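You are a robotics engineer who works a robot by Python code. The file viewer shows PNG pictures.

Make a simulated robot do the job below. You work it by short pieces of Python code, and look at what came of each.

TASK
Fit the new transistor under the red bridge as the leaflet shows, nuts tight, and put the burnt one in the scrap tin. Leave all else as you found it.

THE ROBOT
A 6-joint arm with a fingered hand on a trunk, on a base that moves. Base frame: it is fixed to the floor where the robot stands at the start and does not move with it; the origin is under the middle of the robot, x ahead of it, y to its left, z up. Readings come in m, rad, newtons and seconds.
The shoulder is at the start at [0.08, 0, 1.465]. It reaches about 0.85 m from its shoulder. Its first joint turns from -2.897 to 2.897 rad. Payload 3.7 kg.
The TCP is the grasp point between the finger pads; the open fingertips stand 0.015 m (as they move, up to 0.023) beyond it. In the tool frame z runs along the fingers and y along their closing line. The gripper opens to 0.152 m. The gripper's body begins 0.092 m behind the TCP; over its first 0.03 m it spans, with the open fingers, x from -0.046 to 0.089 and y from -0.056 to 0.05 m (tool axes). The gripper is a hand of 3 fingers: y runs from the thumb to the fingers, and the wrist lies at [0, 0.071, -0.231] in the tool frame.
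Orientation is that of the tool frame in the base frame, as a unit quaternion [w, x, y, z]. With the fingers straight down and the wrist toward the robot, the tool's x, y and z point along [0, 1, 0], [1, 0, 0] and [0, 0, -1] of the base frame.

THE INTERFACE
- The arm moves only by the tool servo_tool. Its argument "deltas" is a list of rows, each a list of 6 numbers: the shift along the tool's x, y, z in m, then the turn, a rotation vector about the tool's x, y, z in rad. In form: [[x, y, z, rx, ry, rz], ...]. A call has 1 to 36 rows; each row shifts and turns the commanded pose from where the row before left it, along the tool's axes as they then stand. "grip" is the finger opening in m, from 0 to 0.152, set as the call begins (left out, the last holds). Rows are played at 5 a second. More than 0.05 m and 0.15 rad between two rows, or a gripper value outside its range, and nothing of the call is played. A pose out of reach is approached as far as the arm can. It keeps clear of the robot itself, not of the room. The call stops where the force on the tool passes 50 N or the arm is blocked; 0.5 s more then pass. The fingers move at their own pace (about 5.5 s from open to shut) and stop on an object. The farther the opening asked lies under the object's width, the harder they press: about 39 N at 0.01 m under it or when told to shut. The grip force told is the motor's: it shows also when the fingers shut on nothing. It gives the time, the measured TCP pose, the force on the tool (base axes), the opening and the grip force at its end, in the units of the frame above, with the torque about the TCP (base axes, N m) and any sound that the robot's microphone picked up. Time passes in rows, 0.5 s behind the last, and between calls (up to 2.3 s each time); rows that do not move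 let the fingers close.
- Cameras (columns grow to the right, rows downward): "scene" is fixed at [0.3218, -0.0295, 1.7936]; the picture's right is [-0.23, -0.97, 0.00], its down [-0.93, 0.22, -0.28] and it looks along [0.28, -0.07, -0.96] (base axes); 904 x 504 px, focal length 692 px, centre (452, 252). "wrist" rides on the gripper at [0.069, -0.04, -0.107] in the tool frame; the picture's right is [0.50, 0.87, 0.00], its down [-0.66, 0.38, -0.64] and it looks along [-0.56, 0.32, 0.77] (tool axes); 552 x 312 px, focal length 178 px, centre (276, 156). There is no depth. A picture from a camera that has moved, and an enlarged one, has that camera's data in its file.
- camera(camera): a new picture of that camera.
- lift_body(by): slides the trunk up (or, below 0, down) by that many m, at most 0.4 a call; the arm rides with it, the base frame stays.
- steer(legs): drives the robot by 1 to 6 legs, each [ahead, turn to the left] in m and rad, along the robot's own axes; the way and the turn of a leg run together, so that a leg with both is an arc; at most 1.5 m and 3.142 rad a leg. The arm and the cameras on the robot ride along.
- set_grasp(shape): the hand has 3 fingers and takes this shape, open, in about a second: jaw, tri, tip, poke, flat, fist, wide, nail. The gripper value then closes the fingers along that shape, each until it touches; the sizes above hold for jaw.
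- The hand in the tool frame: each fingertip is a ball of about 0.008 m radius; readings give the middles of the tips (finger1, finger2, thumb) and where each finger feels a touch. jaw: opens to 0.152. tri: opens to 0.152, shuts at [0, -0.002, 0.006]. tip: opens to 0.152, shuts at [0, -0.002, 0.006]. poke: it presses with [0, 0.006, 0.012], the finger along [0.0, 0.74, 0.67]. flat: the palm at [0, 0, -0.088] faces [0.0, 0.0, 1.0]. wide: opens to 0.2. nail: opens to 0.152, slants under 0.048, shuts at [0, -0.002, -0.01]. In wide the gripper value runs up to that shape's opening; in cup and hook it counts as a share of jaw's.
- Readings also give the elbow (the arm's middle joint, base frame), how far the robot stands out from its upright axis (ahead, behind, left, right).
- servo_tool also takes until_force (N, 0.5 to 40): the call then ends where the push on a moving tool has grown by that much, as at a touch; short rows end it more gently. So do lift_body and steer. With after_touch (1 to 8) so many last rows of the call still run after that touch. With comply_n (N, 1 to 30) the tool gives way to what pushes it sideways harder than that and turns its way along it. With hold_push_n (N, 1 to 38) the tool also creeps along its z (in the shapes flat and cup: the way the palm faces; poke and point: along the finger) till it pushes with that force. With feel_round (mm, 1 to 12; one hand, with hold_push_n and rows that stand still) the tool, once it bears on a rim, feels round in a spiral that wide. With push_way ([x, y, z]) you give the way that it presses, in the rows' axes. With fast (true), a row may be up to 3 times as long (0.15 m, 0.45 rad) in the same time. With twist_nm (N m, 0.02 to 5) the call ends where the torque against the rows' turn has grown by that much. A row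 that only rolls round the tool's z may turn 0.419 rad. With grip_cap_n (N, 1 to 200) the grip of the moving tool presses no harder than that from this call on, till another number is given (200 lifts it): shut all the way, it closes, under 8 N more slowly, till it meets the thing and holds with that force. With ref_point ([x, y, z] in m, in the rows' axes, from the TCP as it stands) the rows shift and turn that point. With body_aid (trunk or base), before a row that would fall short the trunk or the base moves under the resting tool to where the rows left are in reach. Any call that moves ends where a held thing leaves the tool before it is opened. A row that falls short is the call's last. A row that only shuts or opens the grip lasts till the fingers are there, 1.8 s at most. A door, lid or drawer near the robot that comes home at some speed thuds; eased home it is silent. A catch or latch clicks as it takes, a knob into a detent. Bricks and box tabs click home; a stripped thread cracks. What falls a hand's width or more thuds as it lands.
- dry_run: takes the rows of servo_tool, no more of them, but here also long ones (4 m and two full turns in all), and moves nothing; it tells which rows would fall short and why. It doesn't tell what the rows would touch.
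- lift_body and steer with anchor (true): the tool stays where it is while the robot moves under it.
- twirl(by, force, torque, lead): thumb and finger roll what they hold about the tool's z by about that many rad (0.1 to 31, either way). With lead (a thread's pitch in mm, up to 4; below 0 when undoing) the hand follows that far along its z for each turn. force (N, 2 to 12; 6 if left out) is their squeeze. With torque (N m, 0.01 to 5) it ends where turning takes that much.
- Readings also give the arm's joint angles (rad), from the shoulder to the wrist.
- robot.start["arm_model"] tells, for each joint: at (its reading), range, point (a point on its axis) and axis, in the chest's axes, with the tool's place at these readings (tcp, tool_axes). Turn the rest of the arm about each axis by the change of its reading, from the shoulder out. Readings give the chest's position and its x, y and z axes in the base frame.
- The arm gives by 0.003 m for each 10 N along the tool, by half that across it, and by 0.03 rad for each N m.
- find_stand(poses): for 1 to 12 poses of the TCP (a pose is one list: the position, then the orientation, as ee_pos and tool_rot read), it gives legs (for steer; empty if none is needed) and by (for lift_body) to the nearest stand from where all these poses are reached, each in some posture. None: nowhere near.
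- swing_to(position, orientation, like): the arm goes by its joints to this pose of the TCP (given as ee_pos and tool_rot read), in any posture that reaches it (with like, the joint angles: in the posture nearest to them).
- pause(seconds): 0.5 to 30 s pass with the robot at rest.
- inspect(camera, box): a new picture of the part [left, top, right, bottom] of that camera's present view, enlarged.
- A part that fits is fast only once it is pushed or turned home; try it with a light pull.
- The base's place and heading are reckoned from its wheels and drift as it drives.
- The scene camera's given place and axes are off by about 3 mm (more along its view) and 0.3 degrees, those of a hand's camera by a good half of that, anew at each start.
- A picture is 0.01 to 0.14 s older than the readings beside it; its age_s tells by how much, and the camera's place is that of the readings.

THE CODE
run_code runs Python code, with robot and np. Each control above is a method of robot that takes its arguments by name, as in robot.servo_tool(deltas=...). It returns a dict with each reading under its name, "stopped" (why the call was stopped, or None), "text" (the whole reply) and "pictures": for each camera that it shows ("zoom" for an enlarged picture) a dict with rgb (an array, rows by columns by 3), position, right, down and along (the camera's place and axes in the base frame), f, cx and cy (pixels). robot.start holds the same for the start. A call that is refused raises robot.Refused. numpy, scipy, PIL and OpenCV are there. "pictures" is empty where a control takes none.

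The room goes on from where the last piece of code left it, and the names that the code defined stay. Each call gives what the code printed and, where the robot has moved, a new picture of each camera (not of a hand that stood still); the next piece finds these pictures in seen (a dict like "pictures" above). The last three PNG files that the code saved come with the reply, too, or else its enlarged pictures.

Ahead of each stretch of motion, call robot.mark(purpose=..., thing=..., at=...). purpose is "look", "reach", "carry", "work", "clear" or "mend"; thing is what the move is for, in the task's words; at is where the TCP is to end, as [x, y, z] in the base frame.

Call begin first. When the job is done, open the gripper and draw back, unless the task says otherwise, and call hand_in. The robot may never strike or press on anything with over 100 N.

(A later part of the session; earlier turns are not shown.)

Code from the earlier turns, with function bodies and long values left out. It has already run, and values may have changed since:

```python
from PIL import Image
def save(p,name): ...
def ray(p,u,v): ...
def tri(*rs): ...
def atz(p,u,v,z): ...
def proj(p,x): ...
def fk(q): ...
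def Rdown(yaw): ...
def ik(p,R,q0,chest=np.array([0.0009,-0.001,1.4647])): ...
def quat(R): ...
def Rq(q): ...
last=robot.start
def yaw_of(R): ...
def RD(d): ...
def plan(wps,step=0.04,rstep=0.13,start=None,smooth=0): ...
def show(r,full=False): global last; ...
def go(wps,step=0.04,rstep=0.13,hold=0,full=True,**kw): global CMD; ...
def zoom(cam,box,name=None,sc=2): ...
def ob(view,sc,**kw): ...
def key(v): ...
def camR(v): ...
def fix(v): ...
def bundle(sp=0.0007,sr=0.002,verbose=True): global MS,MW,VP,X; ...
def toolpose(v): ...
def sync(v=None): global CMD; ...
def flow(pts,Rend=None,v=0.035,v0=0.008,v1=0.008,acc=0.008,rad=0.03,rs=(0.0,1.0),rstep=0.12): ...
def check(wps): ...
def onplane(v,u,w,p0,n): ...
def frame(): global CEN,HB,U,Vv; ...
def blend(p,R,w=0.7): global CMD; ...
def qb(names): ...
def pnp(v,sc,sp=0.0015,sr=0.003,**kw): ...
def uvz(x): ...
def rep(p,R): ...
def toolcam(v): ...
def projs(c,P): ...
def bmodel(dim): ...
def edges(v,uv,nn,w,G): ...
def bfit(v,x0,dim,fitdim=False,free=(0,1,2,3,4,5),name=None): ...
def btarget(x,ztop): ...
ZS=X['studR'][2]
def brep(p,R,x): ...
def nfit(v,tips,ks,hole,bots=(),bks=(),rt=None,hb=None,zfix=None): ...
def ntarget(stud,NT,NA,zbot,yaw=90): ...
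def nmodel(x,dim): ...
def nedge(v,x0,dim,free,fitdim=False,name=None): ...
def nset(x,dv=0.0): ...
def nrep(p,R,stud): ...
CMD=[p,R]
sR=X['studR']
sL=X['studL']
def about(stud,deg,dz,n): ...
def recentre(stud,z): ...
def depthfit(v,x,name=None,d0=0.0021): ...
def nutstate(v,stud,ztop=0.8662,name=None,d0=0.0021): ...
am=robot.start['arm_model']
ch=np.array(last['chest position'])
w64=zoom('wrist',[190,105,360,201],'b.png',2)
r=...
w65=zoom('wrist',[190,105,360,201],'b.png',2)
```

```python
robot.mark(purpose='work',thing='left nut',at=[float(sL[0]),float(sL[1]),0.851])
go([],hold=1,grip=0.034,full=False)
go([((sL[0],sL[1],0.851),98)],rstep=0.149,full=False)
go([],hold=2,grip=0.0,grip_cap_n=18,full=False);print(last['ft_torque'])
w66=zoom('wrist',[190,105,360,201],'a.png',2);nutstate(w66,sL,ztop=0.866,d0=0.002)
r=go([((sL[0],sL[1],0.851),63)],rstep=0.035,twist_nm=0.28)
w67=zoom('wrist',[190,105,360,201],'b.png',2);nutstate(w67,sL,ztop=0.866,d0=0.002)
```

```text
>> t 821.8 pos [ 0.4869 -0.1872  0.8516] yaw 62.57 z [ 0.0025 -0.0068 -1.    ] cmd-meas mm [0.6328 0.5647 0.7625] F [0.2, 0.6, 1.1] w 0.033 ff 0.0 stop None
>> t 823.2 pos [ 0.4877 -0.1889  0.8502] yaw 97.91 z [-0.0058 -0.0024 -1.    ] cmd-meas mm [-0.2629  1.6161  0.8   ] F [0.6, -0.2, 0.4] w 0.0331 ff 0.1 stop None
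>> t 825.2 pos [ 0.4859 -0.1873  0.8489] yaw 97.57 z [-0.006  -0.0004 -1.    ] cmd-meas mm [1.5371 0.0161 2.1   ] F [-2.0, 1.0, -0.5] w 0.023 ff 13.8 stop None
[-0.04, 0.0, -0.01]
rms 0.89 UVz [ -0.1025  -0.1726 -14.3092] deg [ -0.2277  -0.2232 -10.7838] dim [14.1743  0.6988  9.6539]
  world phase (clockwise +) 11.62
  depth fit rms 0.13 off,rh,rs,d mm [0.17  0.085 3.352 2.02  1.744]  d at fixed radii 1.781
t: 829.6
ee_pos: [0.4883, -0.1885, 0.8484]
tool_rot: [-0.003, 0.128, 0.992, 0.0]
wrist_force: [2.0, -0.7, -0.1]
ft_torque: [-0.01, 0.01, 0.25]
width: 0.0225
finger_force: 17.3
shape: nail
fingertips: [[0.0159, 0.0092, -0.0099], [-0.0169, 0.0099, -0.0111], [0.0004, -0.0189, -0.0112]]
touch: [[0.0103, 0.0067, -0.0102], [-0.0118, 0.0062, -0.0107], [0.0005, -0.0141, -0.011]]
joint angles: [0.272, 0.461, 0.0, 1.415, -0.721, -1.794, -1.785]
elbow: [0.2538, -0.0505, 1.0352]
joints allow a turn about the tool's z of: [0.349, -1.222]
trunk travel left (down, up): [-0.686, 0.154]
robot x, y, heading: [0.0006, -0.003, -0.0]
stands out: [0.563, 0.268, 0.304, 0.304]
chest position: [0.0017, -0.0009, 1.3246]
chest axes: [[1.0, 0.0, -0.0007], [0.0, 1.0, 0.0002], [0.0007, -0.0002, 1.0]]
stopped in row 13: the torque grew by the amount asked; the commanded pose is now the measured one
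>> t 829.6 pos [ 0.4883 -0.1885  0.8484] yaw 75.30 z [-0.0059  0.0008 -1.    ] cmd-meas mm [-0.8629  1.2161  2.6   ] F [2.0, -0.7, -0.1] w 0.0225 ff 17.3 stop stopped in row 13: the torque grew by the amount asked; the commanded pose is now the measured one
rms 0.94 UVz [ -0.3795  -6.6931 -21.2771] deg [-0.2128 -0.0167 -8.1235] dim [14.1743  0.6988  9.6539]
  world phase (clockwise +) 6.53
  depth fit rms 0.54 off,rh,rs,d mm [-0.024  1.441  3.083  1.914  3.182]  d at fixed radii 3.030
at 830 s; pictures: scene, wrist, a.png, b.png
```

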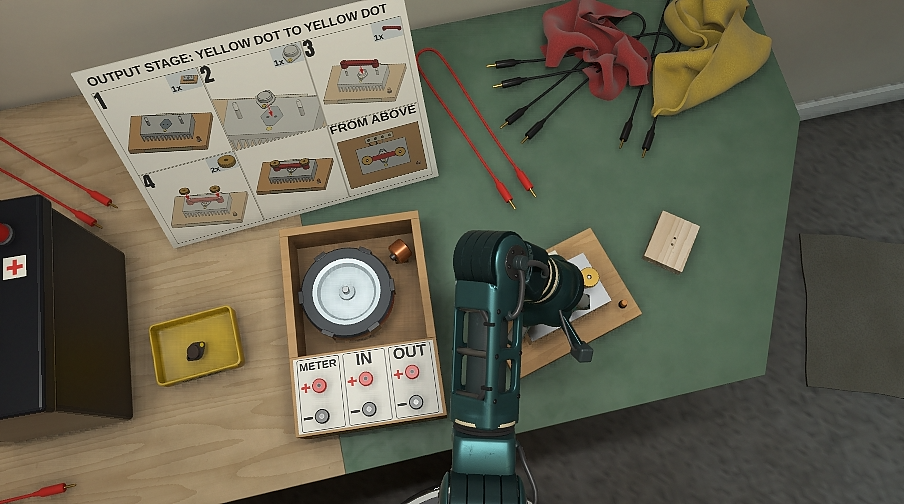

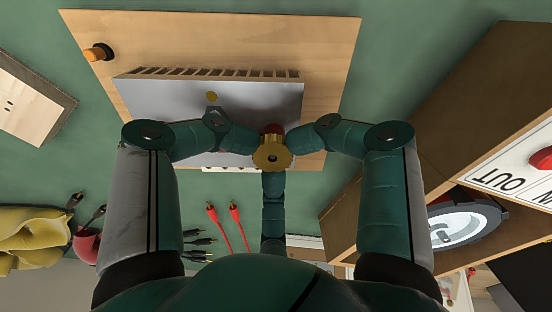

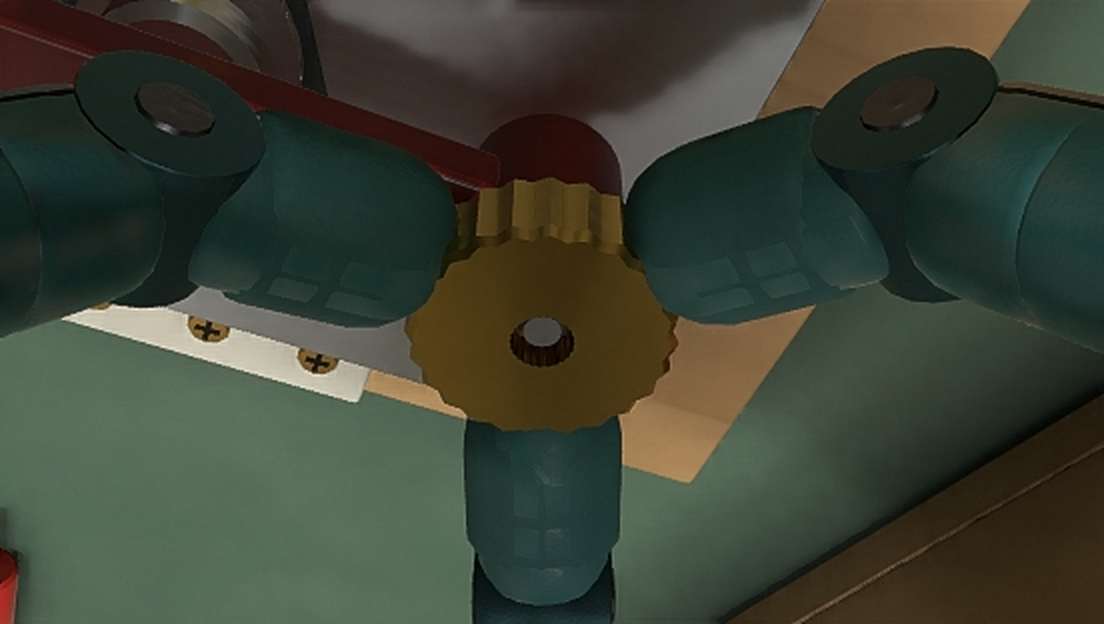

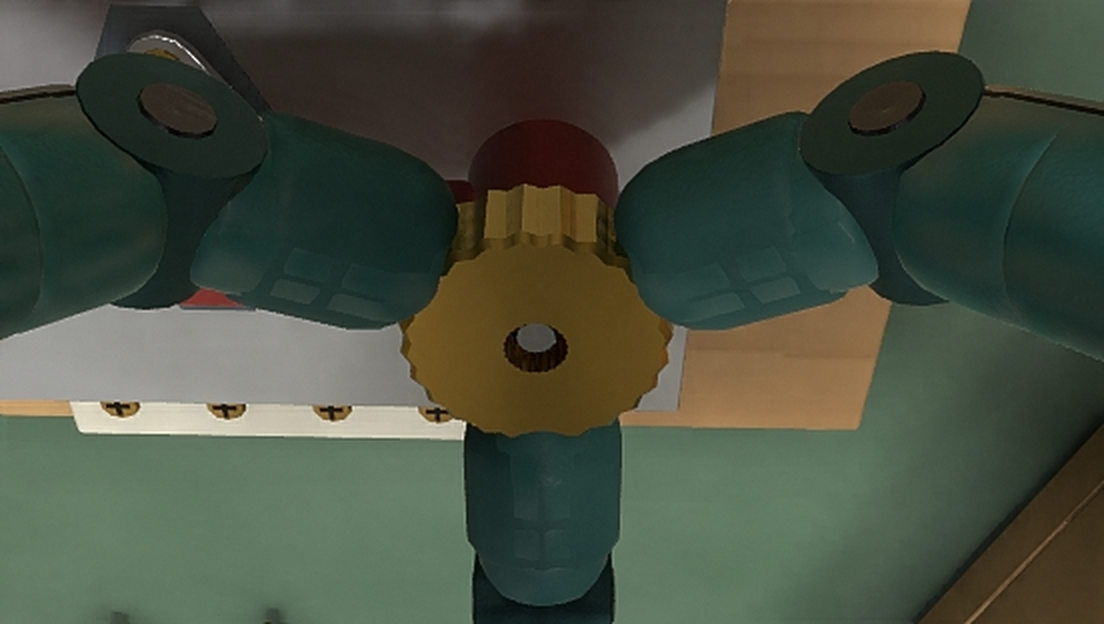

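```python
robot.mark(purpose='clear',thing='left nut',at=[float(sL[0]),float(sL[1]),0.88])
go([],hold=1,grip=0.037,full=False)
robot.mark(purpose='reach',thing='right nut',at=[float(sR[0]),float(sR[1]),0.851])
zr=zoom('scene',[560,225,680,315],'c.png',2)
for k in ['studR','cFR','cBR','bBR']: print(k,projs(fix(zr),np.array(X[k])[None])[0]*2)
```

```text
>> t 830.8 pos [ 0.4883 -0.1885  0.8502] yaw 74.94 z [-0.0042 -0.0015 -1.    ] cmd-meas mm [ 0.7373  0.9932 -0.5482] F [-0.9, 0.4, -0.3] w 0.0362 ff 0.1 stop None
studR [547.8662 587.4667]
cFR [804.6969 839.895 ]
cBR [476.413  312.5691]
bBR [546.4966  31.1088]
at 831 s; pictures: scene, wrist, c.png
```

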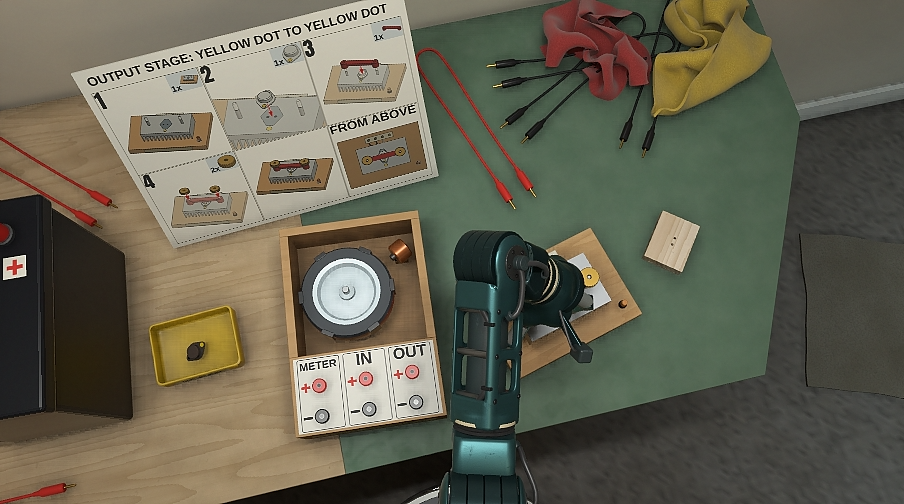

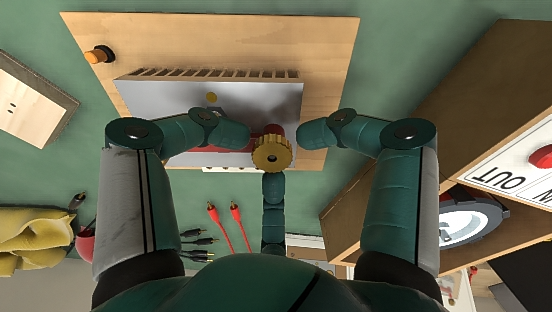

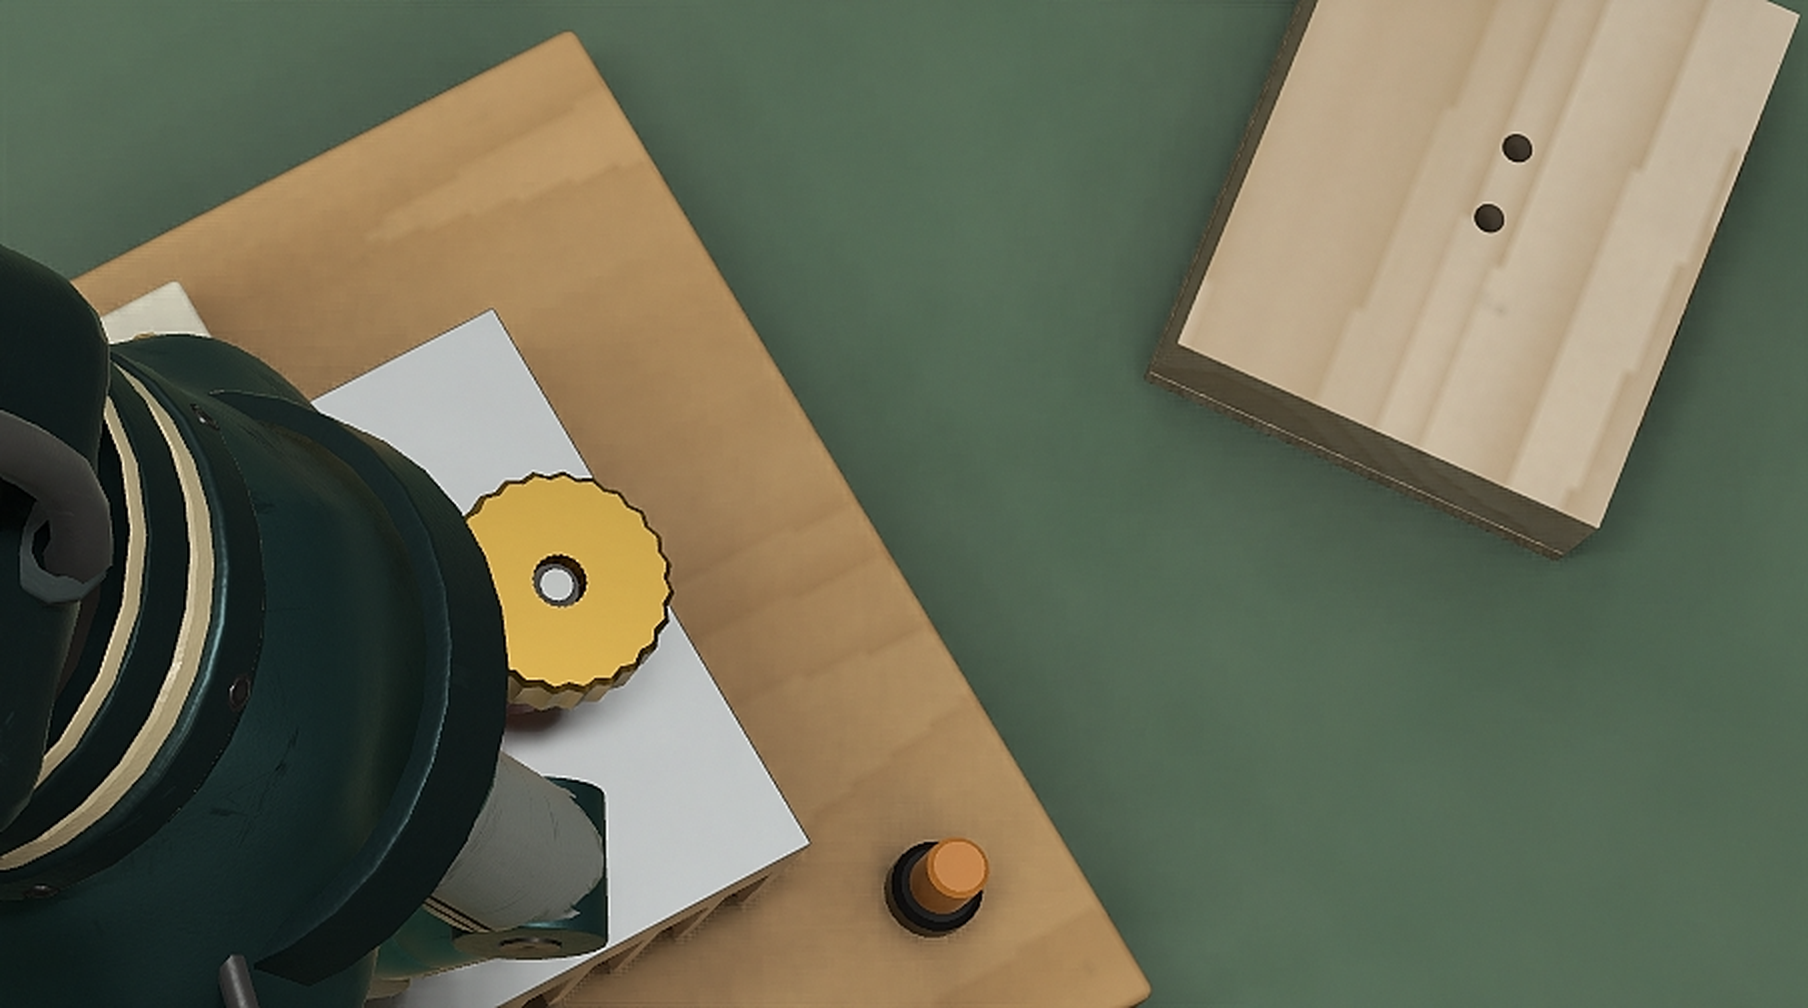

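```python
sR2=atz(fix(zr),556/2,583/2,ZS);print(sR2)
sync()
wp=flow([(CMD[0][0],CMD[0][1],0.893),(sR2[0],sR2[1],0.893),(sR2[0],sR2[1],0.8512)],92,v=0.02,v0=0.008,v1=0.005,acc=0.005,rad=0.018,rs=(0.15,0.8))
check(wp)
robot.mark(purpose='reach',thing='right nut',at=[float(sR2[0]),float(sR2[1]),0.851])
r=go(wp,full=False)
w68=zoom('wrist',[190,105,360,201],'a.png',2)
if not r['stopped'] and np.linalg.norm(r['wrist_force'])<3:
    robot.mark(purpose='work',thing='right nut',at=[float(sR2[0]),float(sR2[1]),0.851])
    go([],hold=3,grip=0.0,grip_cap_n=18,full=False);print(last['ft_torque'])
    w69=zoom('wrist',[190,105,360,201],'a.png',2)
    r=go([((sR2[0],sR2[1],0.851),55)],rstep=0.035,twist_nm=0.24)
    w70=zoom('wrist',[190,105,360,201],'b.png',2)
```

```text
[ 0.5109 -0.2732  0.8639]
rows 12 worst 0.0 qmin [ 0.2711  0.4682  0.      1.2442 -0.7372 -1.8689 -2.1444] qmax [ 0.4405  0.5755  0.      1.5131 -0.6088 -1.463  -1.7968]
>> t 833.6 pos [ 0.5098 -0.2714  0.8501] yaw 92.06 z [-0.0021  0.004  -1.    ] cmd-meas mm [ 1.1266 -1.823   1.1   ] F [-0.4, -1.1, -0.9] w 0.036 ff 0.1 stop None
>> t 835.2 pos [ 0.5123 -0.2725  0.8489] yaw 91.95 z [-0.002  0.002 -1.   ] cmd-meas mm [-1.3734 -0.723   2.3   ] F [-0.5, 1.9, 0.1] w 0.0237 ff 17.8 stop None
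[-0.06, -0.02, -0.05]
t: 839.2
ee_pos: [0.5124, -0.273, 0.8491]
tool_rot: [0.0, 0.143, 0.99, -0.002]
wrist_force: [-1.2, 2.2, 0.3]
ft_torque: [0.01, -0.01, 0.21]
width: 0.0231
finger_force: 17.9
shape: nail
fingertips: [[0.016, 0.0085, -0.009], [-0.0159, 0.0084, -0.0114], [0.0002, -0.0208, -0.011]]
touch: [[0.0105, 0.0063, -0.0101], [-0.0119, 0.0054, -0.0103], [-0.0004, -0.015, -0.0129]]
joint angles: [0.424, 0.637, 0.0, 1.096, -0.696, -1.607, -1.778]
elbow: [0.2921, -0.0958, 1.07]
joints allow a turn about the tool's z of: [0.873, -1.047]
trunk travel left (down, up): [-0.686, 0.154]
robot x, y, heading: [0.0006, -0.003, -0.0]
stands out: [0.585, 0.268, 0.304, 0.349]
chest position: [-0.0005, -0.0005, 1.325]
chest axes: [[1.0, -0.0001, 0.0], [0.0001, 1.0, -0.0001], [0.0, 0.0001, 1.0]]
stopped in row 11: the torque grew by the amount asked; the commanded pose is now the measured one
>> t 839.2 pos [ 0.5124 -0.273   0.8491] yaw 73.56 z [-0.0006 -0.004  -1.    ] cmd-meas mm [-1.4734 -0.223   1.9   ] F [-1.2, 2.2, 0.3] w 0.0231 ff 17.9 stop stopped in row 11: the torque grew by the amount asked; the commanded pose is now the measured one
at 839 s; pictures: scene, wrist, a.png, b.png
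```

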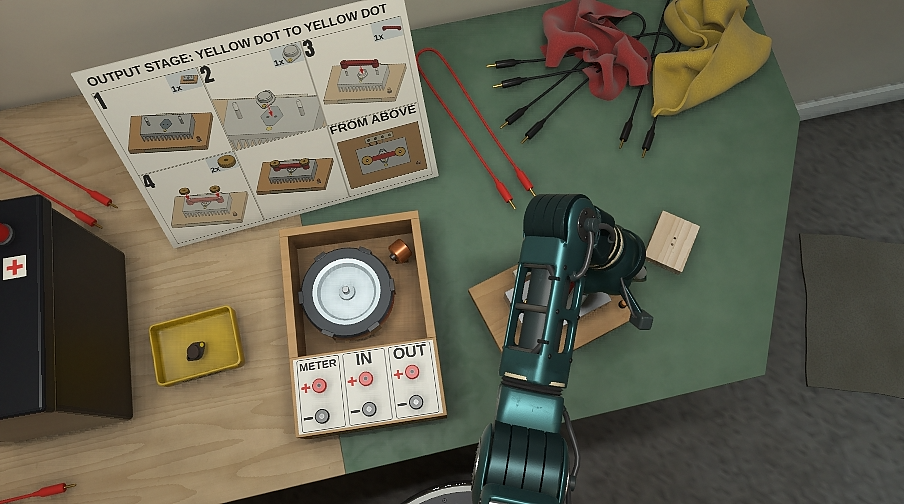

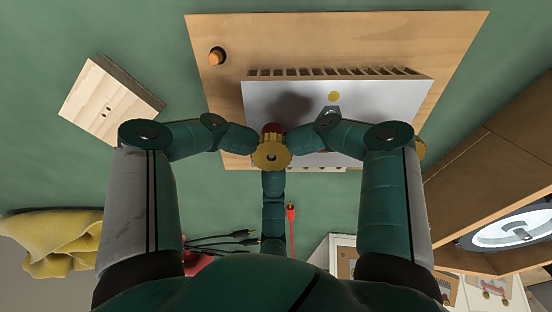

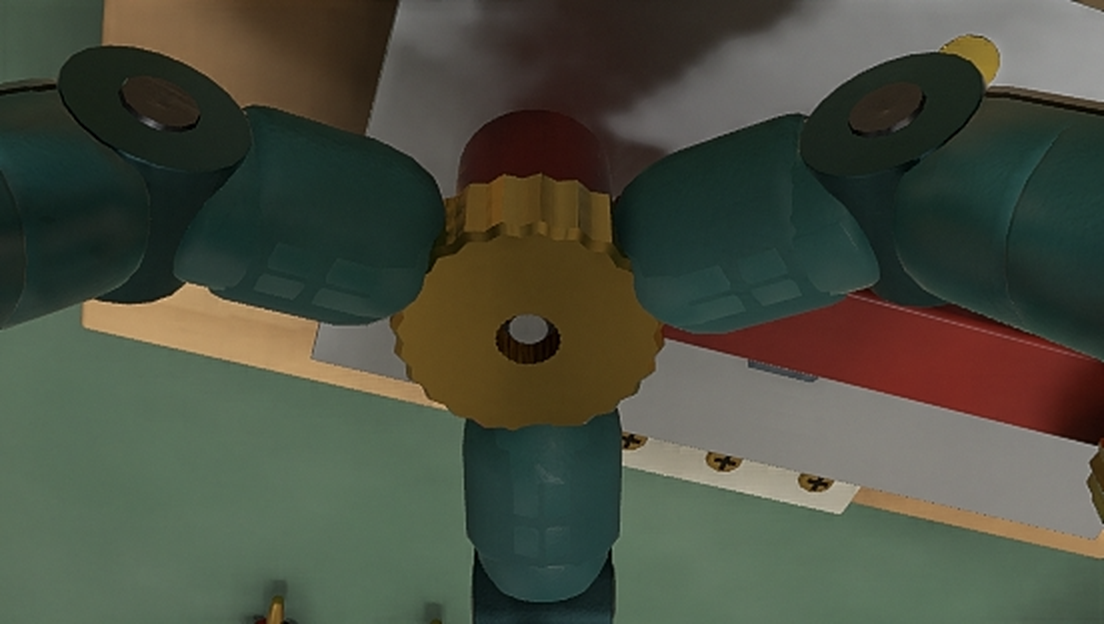

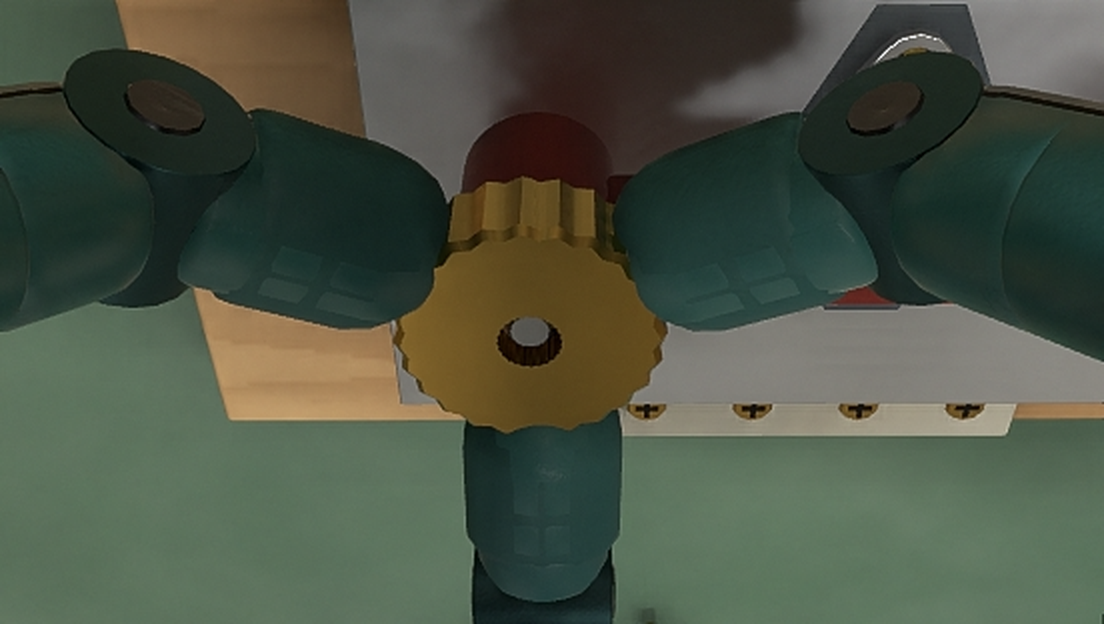

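```python
end=(0.34,-0.41,0.96)
robot.mark(purpose='clear',thing='right nut',at=list(end))
go([],hold=1,grip=0.038,full=False)
sync()
wp=flow([(CMD[0][0],CMD[0][1],0.92),end],85,v=0.035,rs=(0.25,0.95))
check(wp)
go(wp,hold=1,full=False)
s12=zoom('scene',[500,255,620,339],'a.png',2)
zoom('scene',[135,295,260,395],'b.png',1)
zoom('scene',[60,0,450,255],'c.png',2)
```

```text
>> t 840.4 pos [ 0.5107 -0.2723  0.8499] yaw 73.09 z [-0.0006 -0.004  -1.    ] cmd-meas mm [ 1.3602 -0.4496 -0.7576] F [-0.3, -0.9, 0.1] w 0.0373 ff 0.0 stop None
rows 13 worst 0.0 qmin [ 0.4222  0.5406  0.      1.1215 -0.7134 -1.7879 -2.5799] qmax [ 0.9047  0.6598  0.      1.7138 -0.4591 -1.6354 -1.7912]
>> t 843.9 pos [ 0.3394 -0.4107  0.9594] yaw 84.84 z [ 0.0038 -0.0042 -1.    ] cmd-meas mm [0.6 0.7 0.6] F [0.3, 0.0, 0.1] w 0.0375 ff 0.0 stop None
at 844 s; pictures: scene, wrist, a.png, b.png, c.png
```

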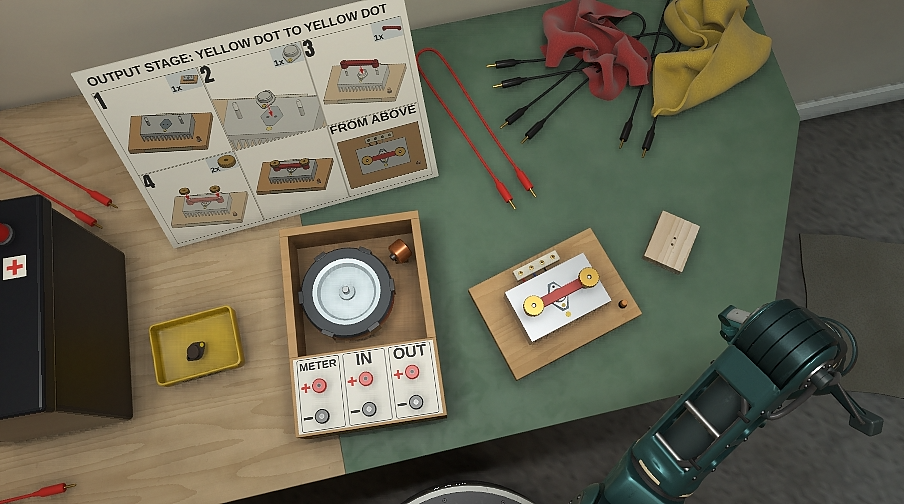

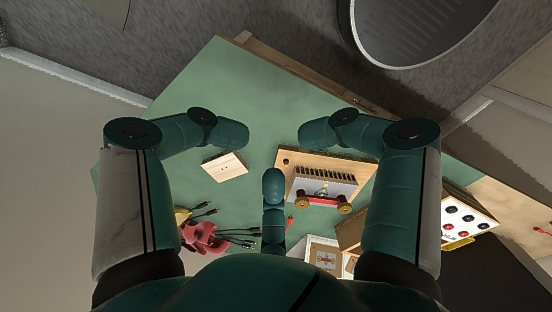

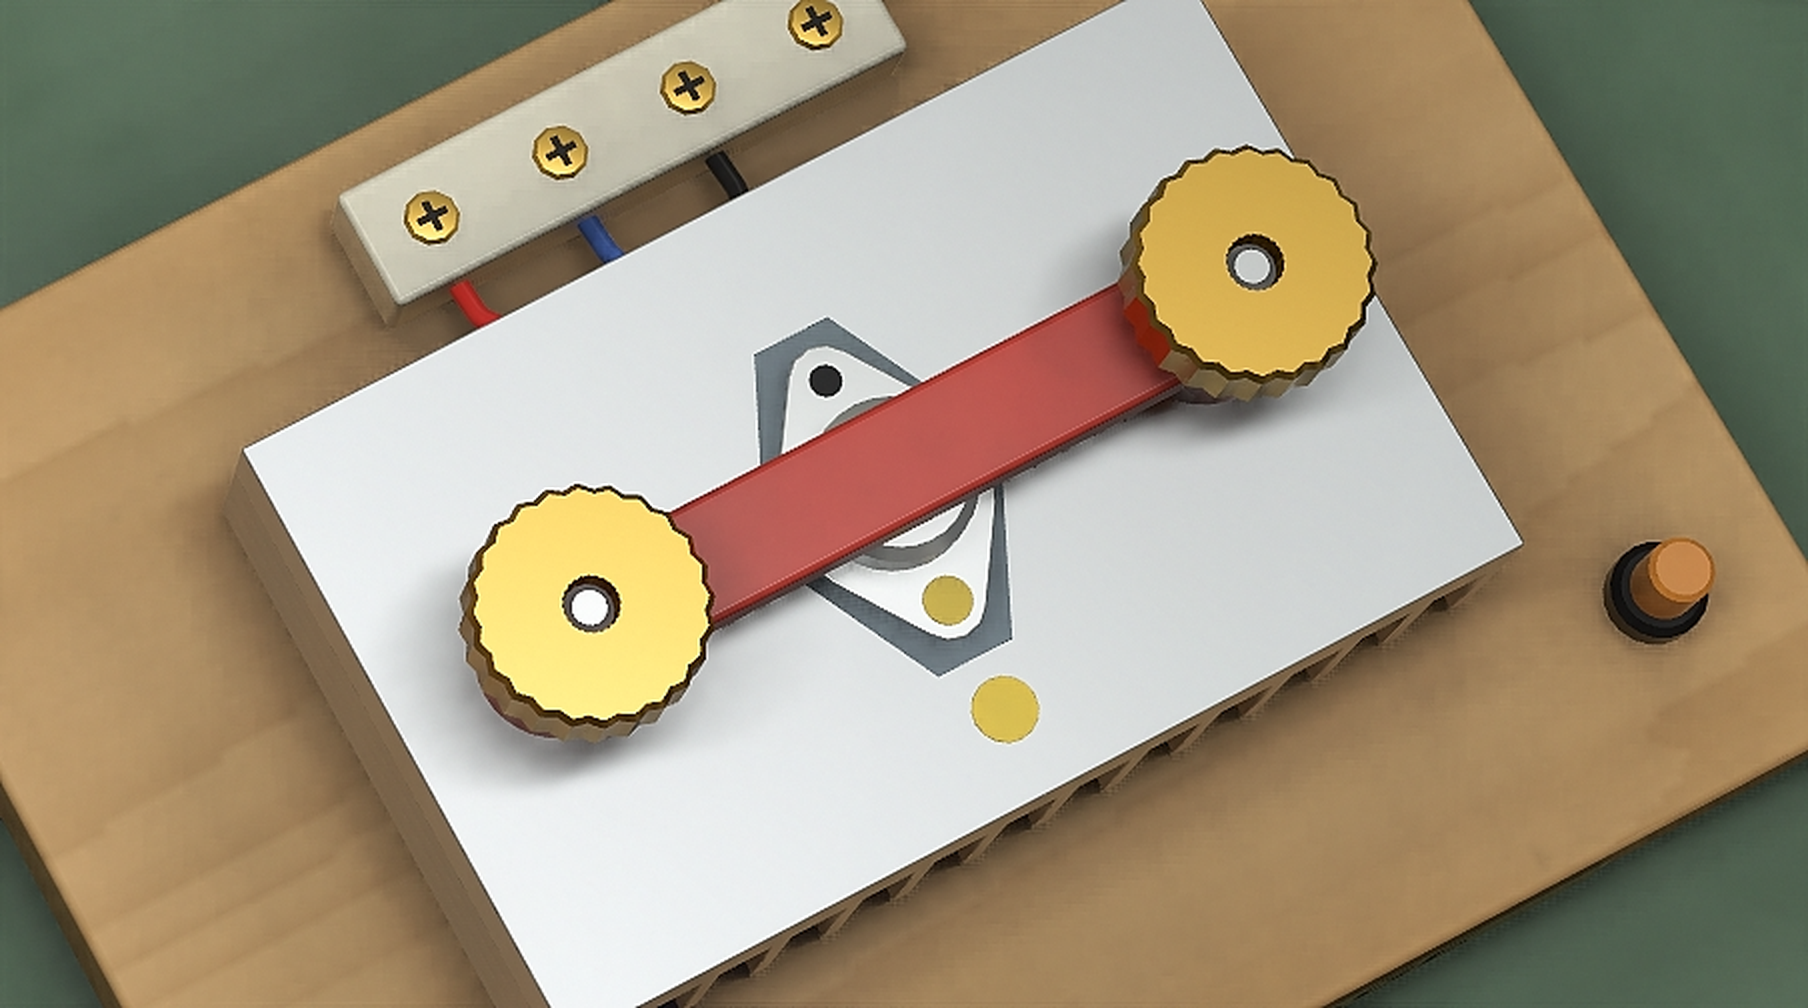

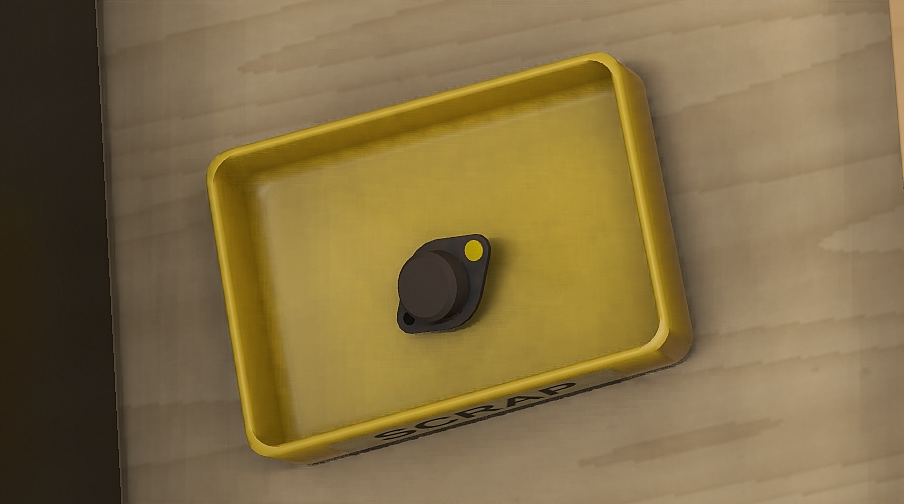

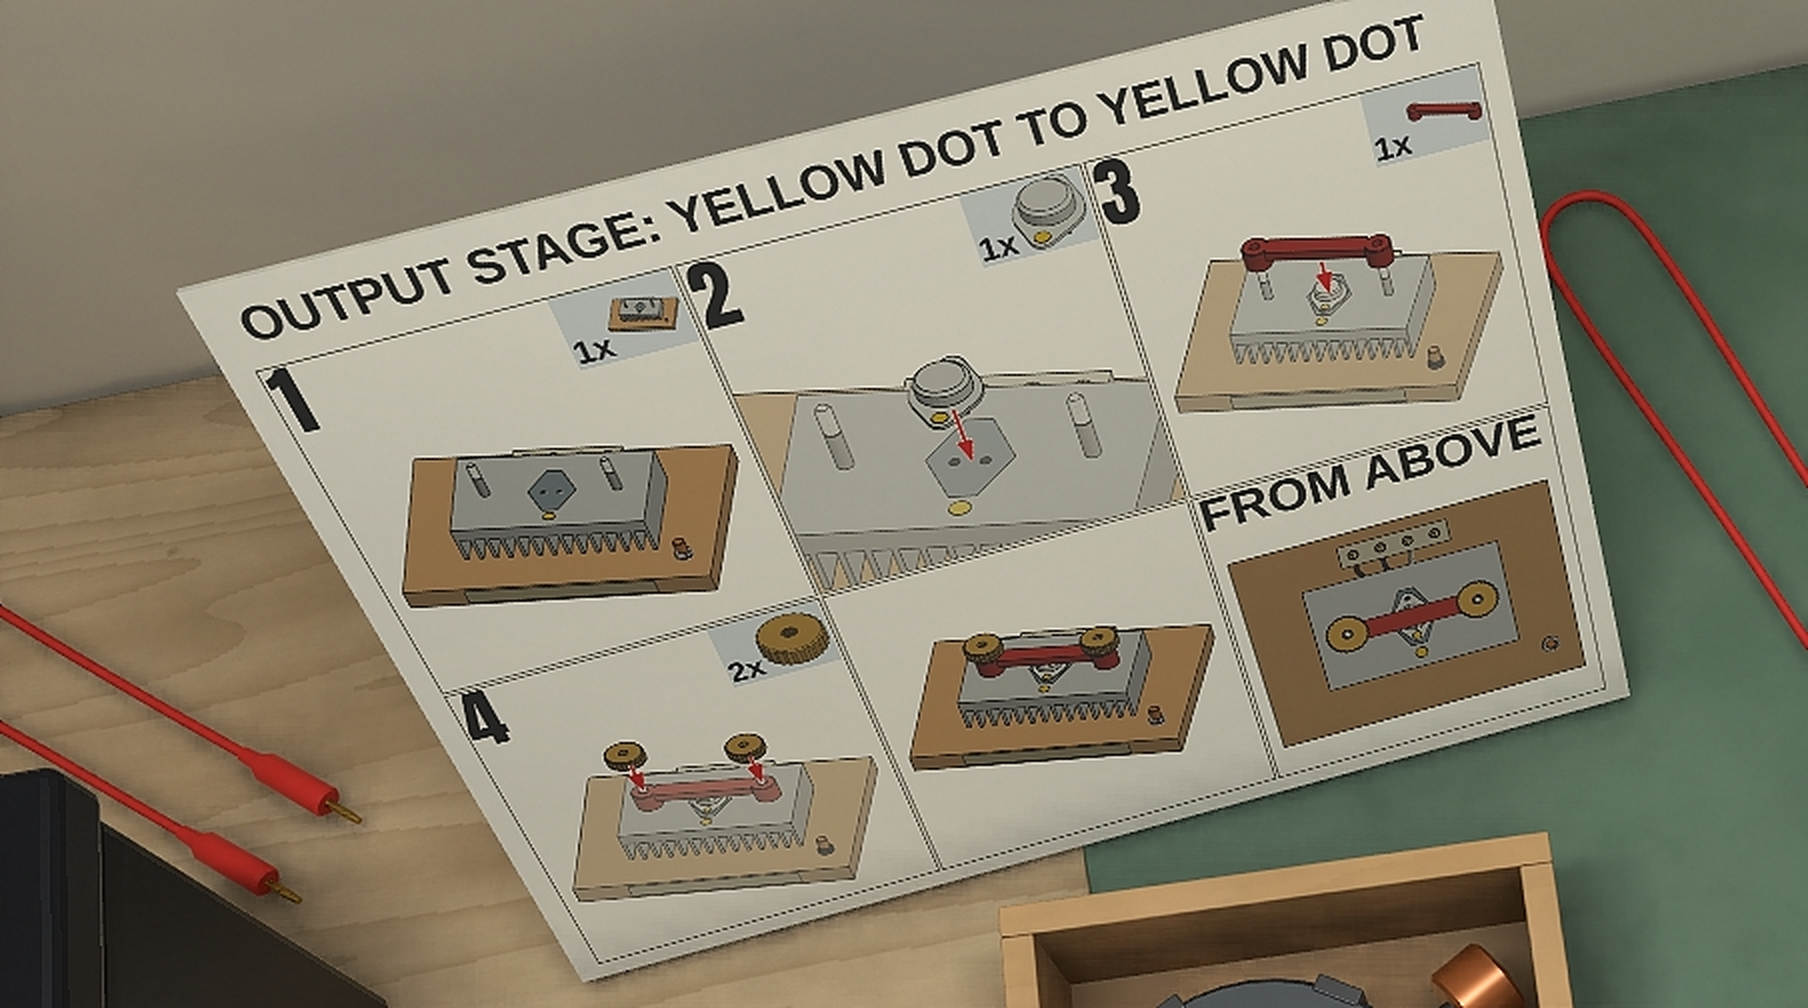

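```python
a=robot.start['pictures']['scene']['rgb'];b=robot.camera(camera='scene')['pictures']['scene']['rgb']
d=np.clip(np.abs(a.astype(int)-b.astype(int))*3,0,255).astype(np.uint8)
Image.fromarray(np.vstack([a,d])).save('a.png')
zoom('wrist',[270,155,380,217],'b.png',2)
```

```text
at 844 s; pictures: a.png, b.png
```

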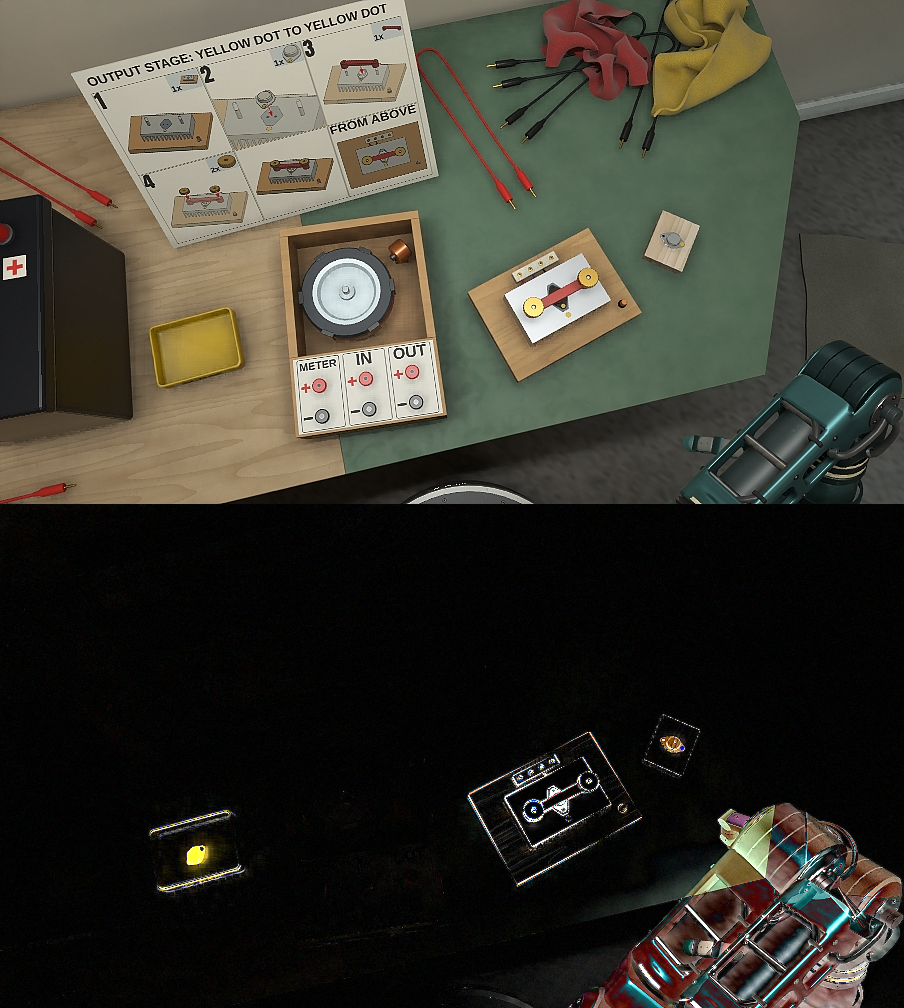

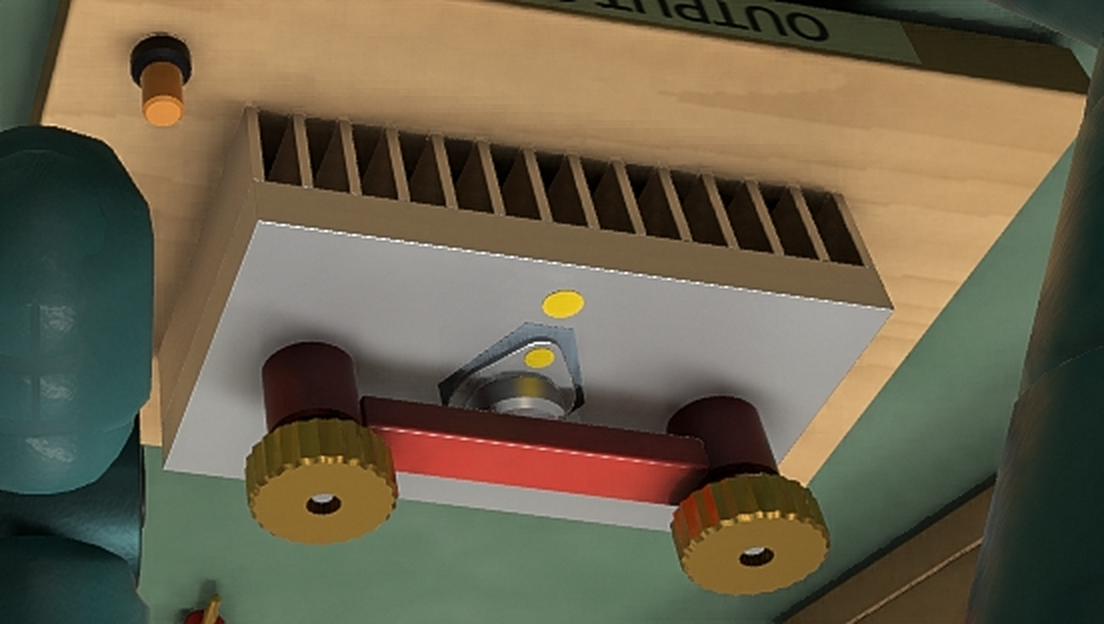

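Request:
hand_in()

```text
Handed in.
```

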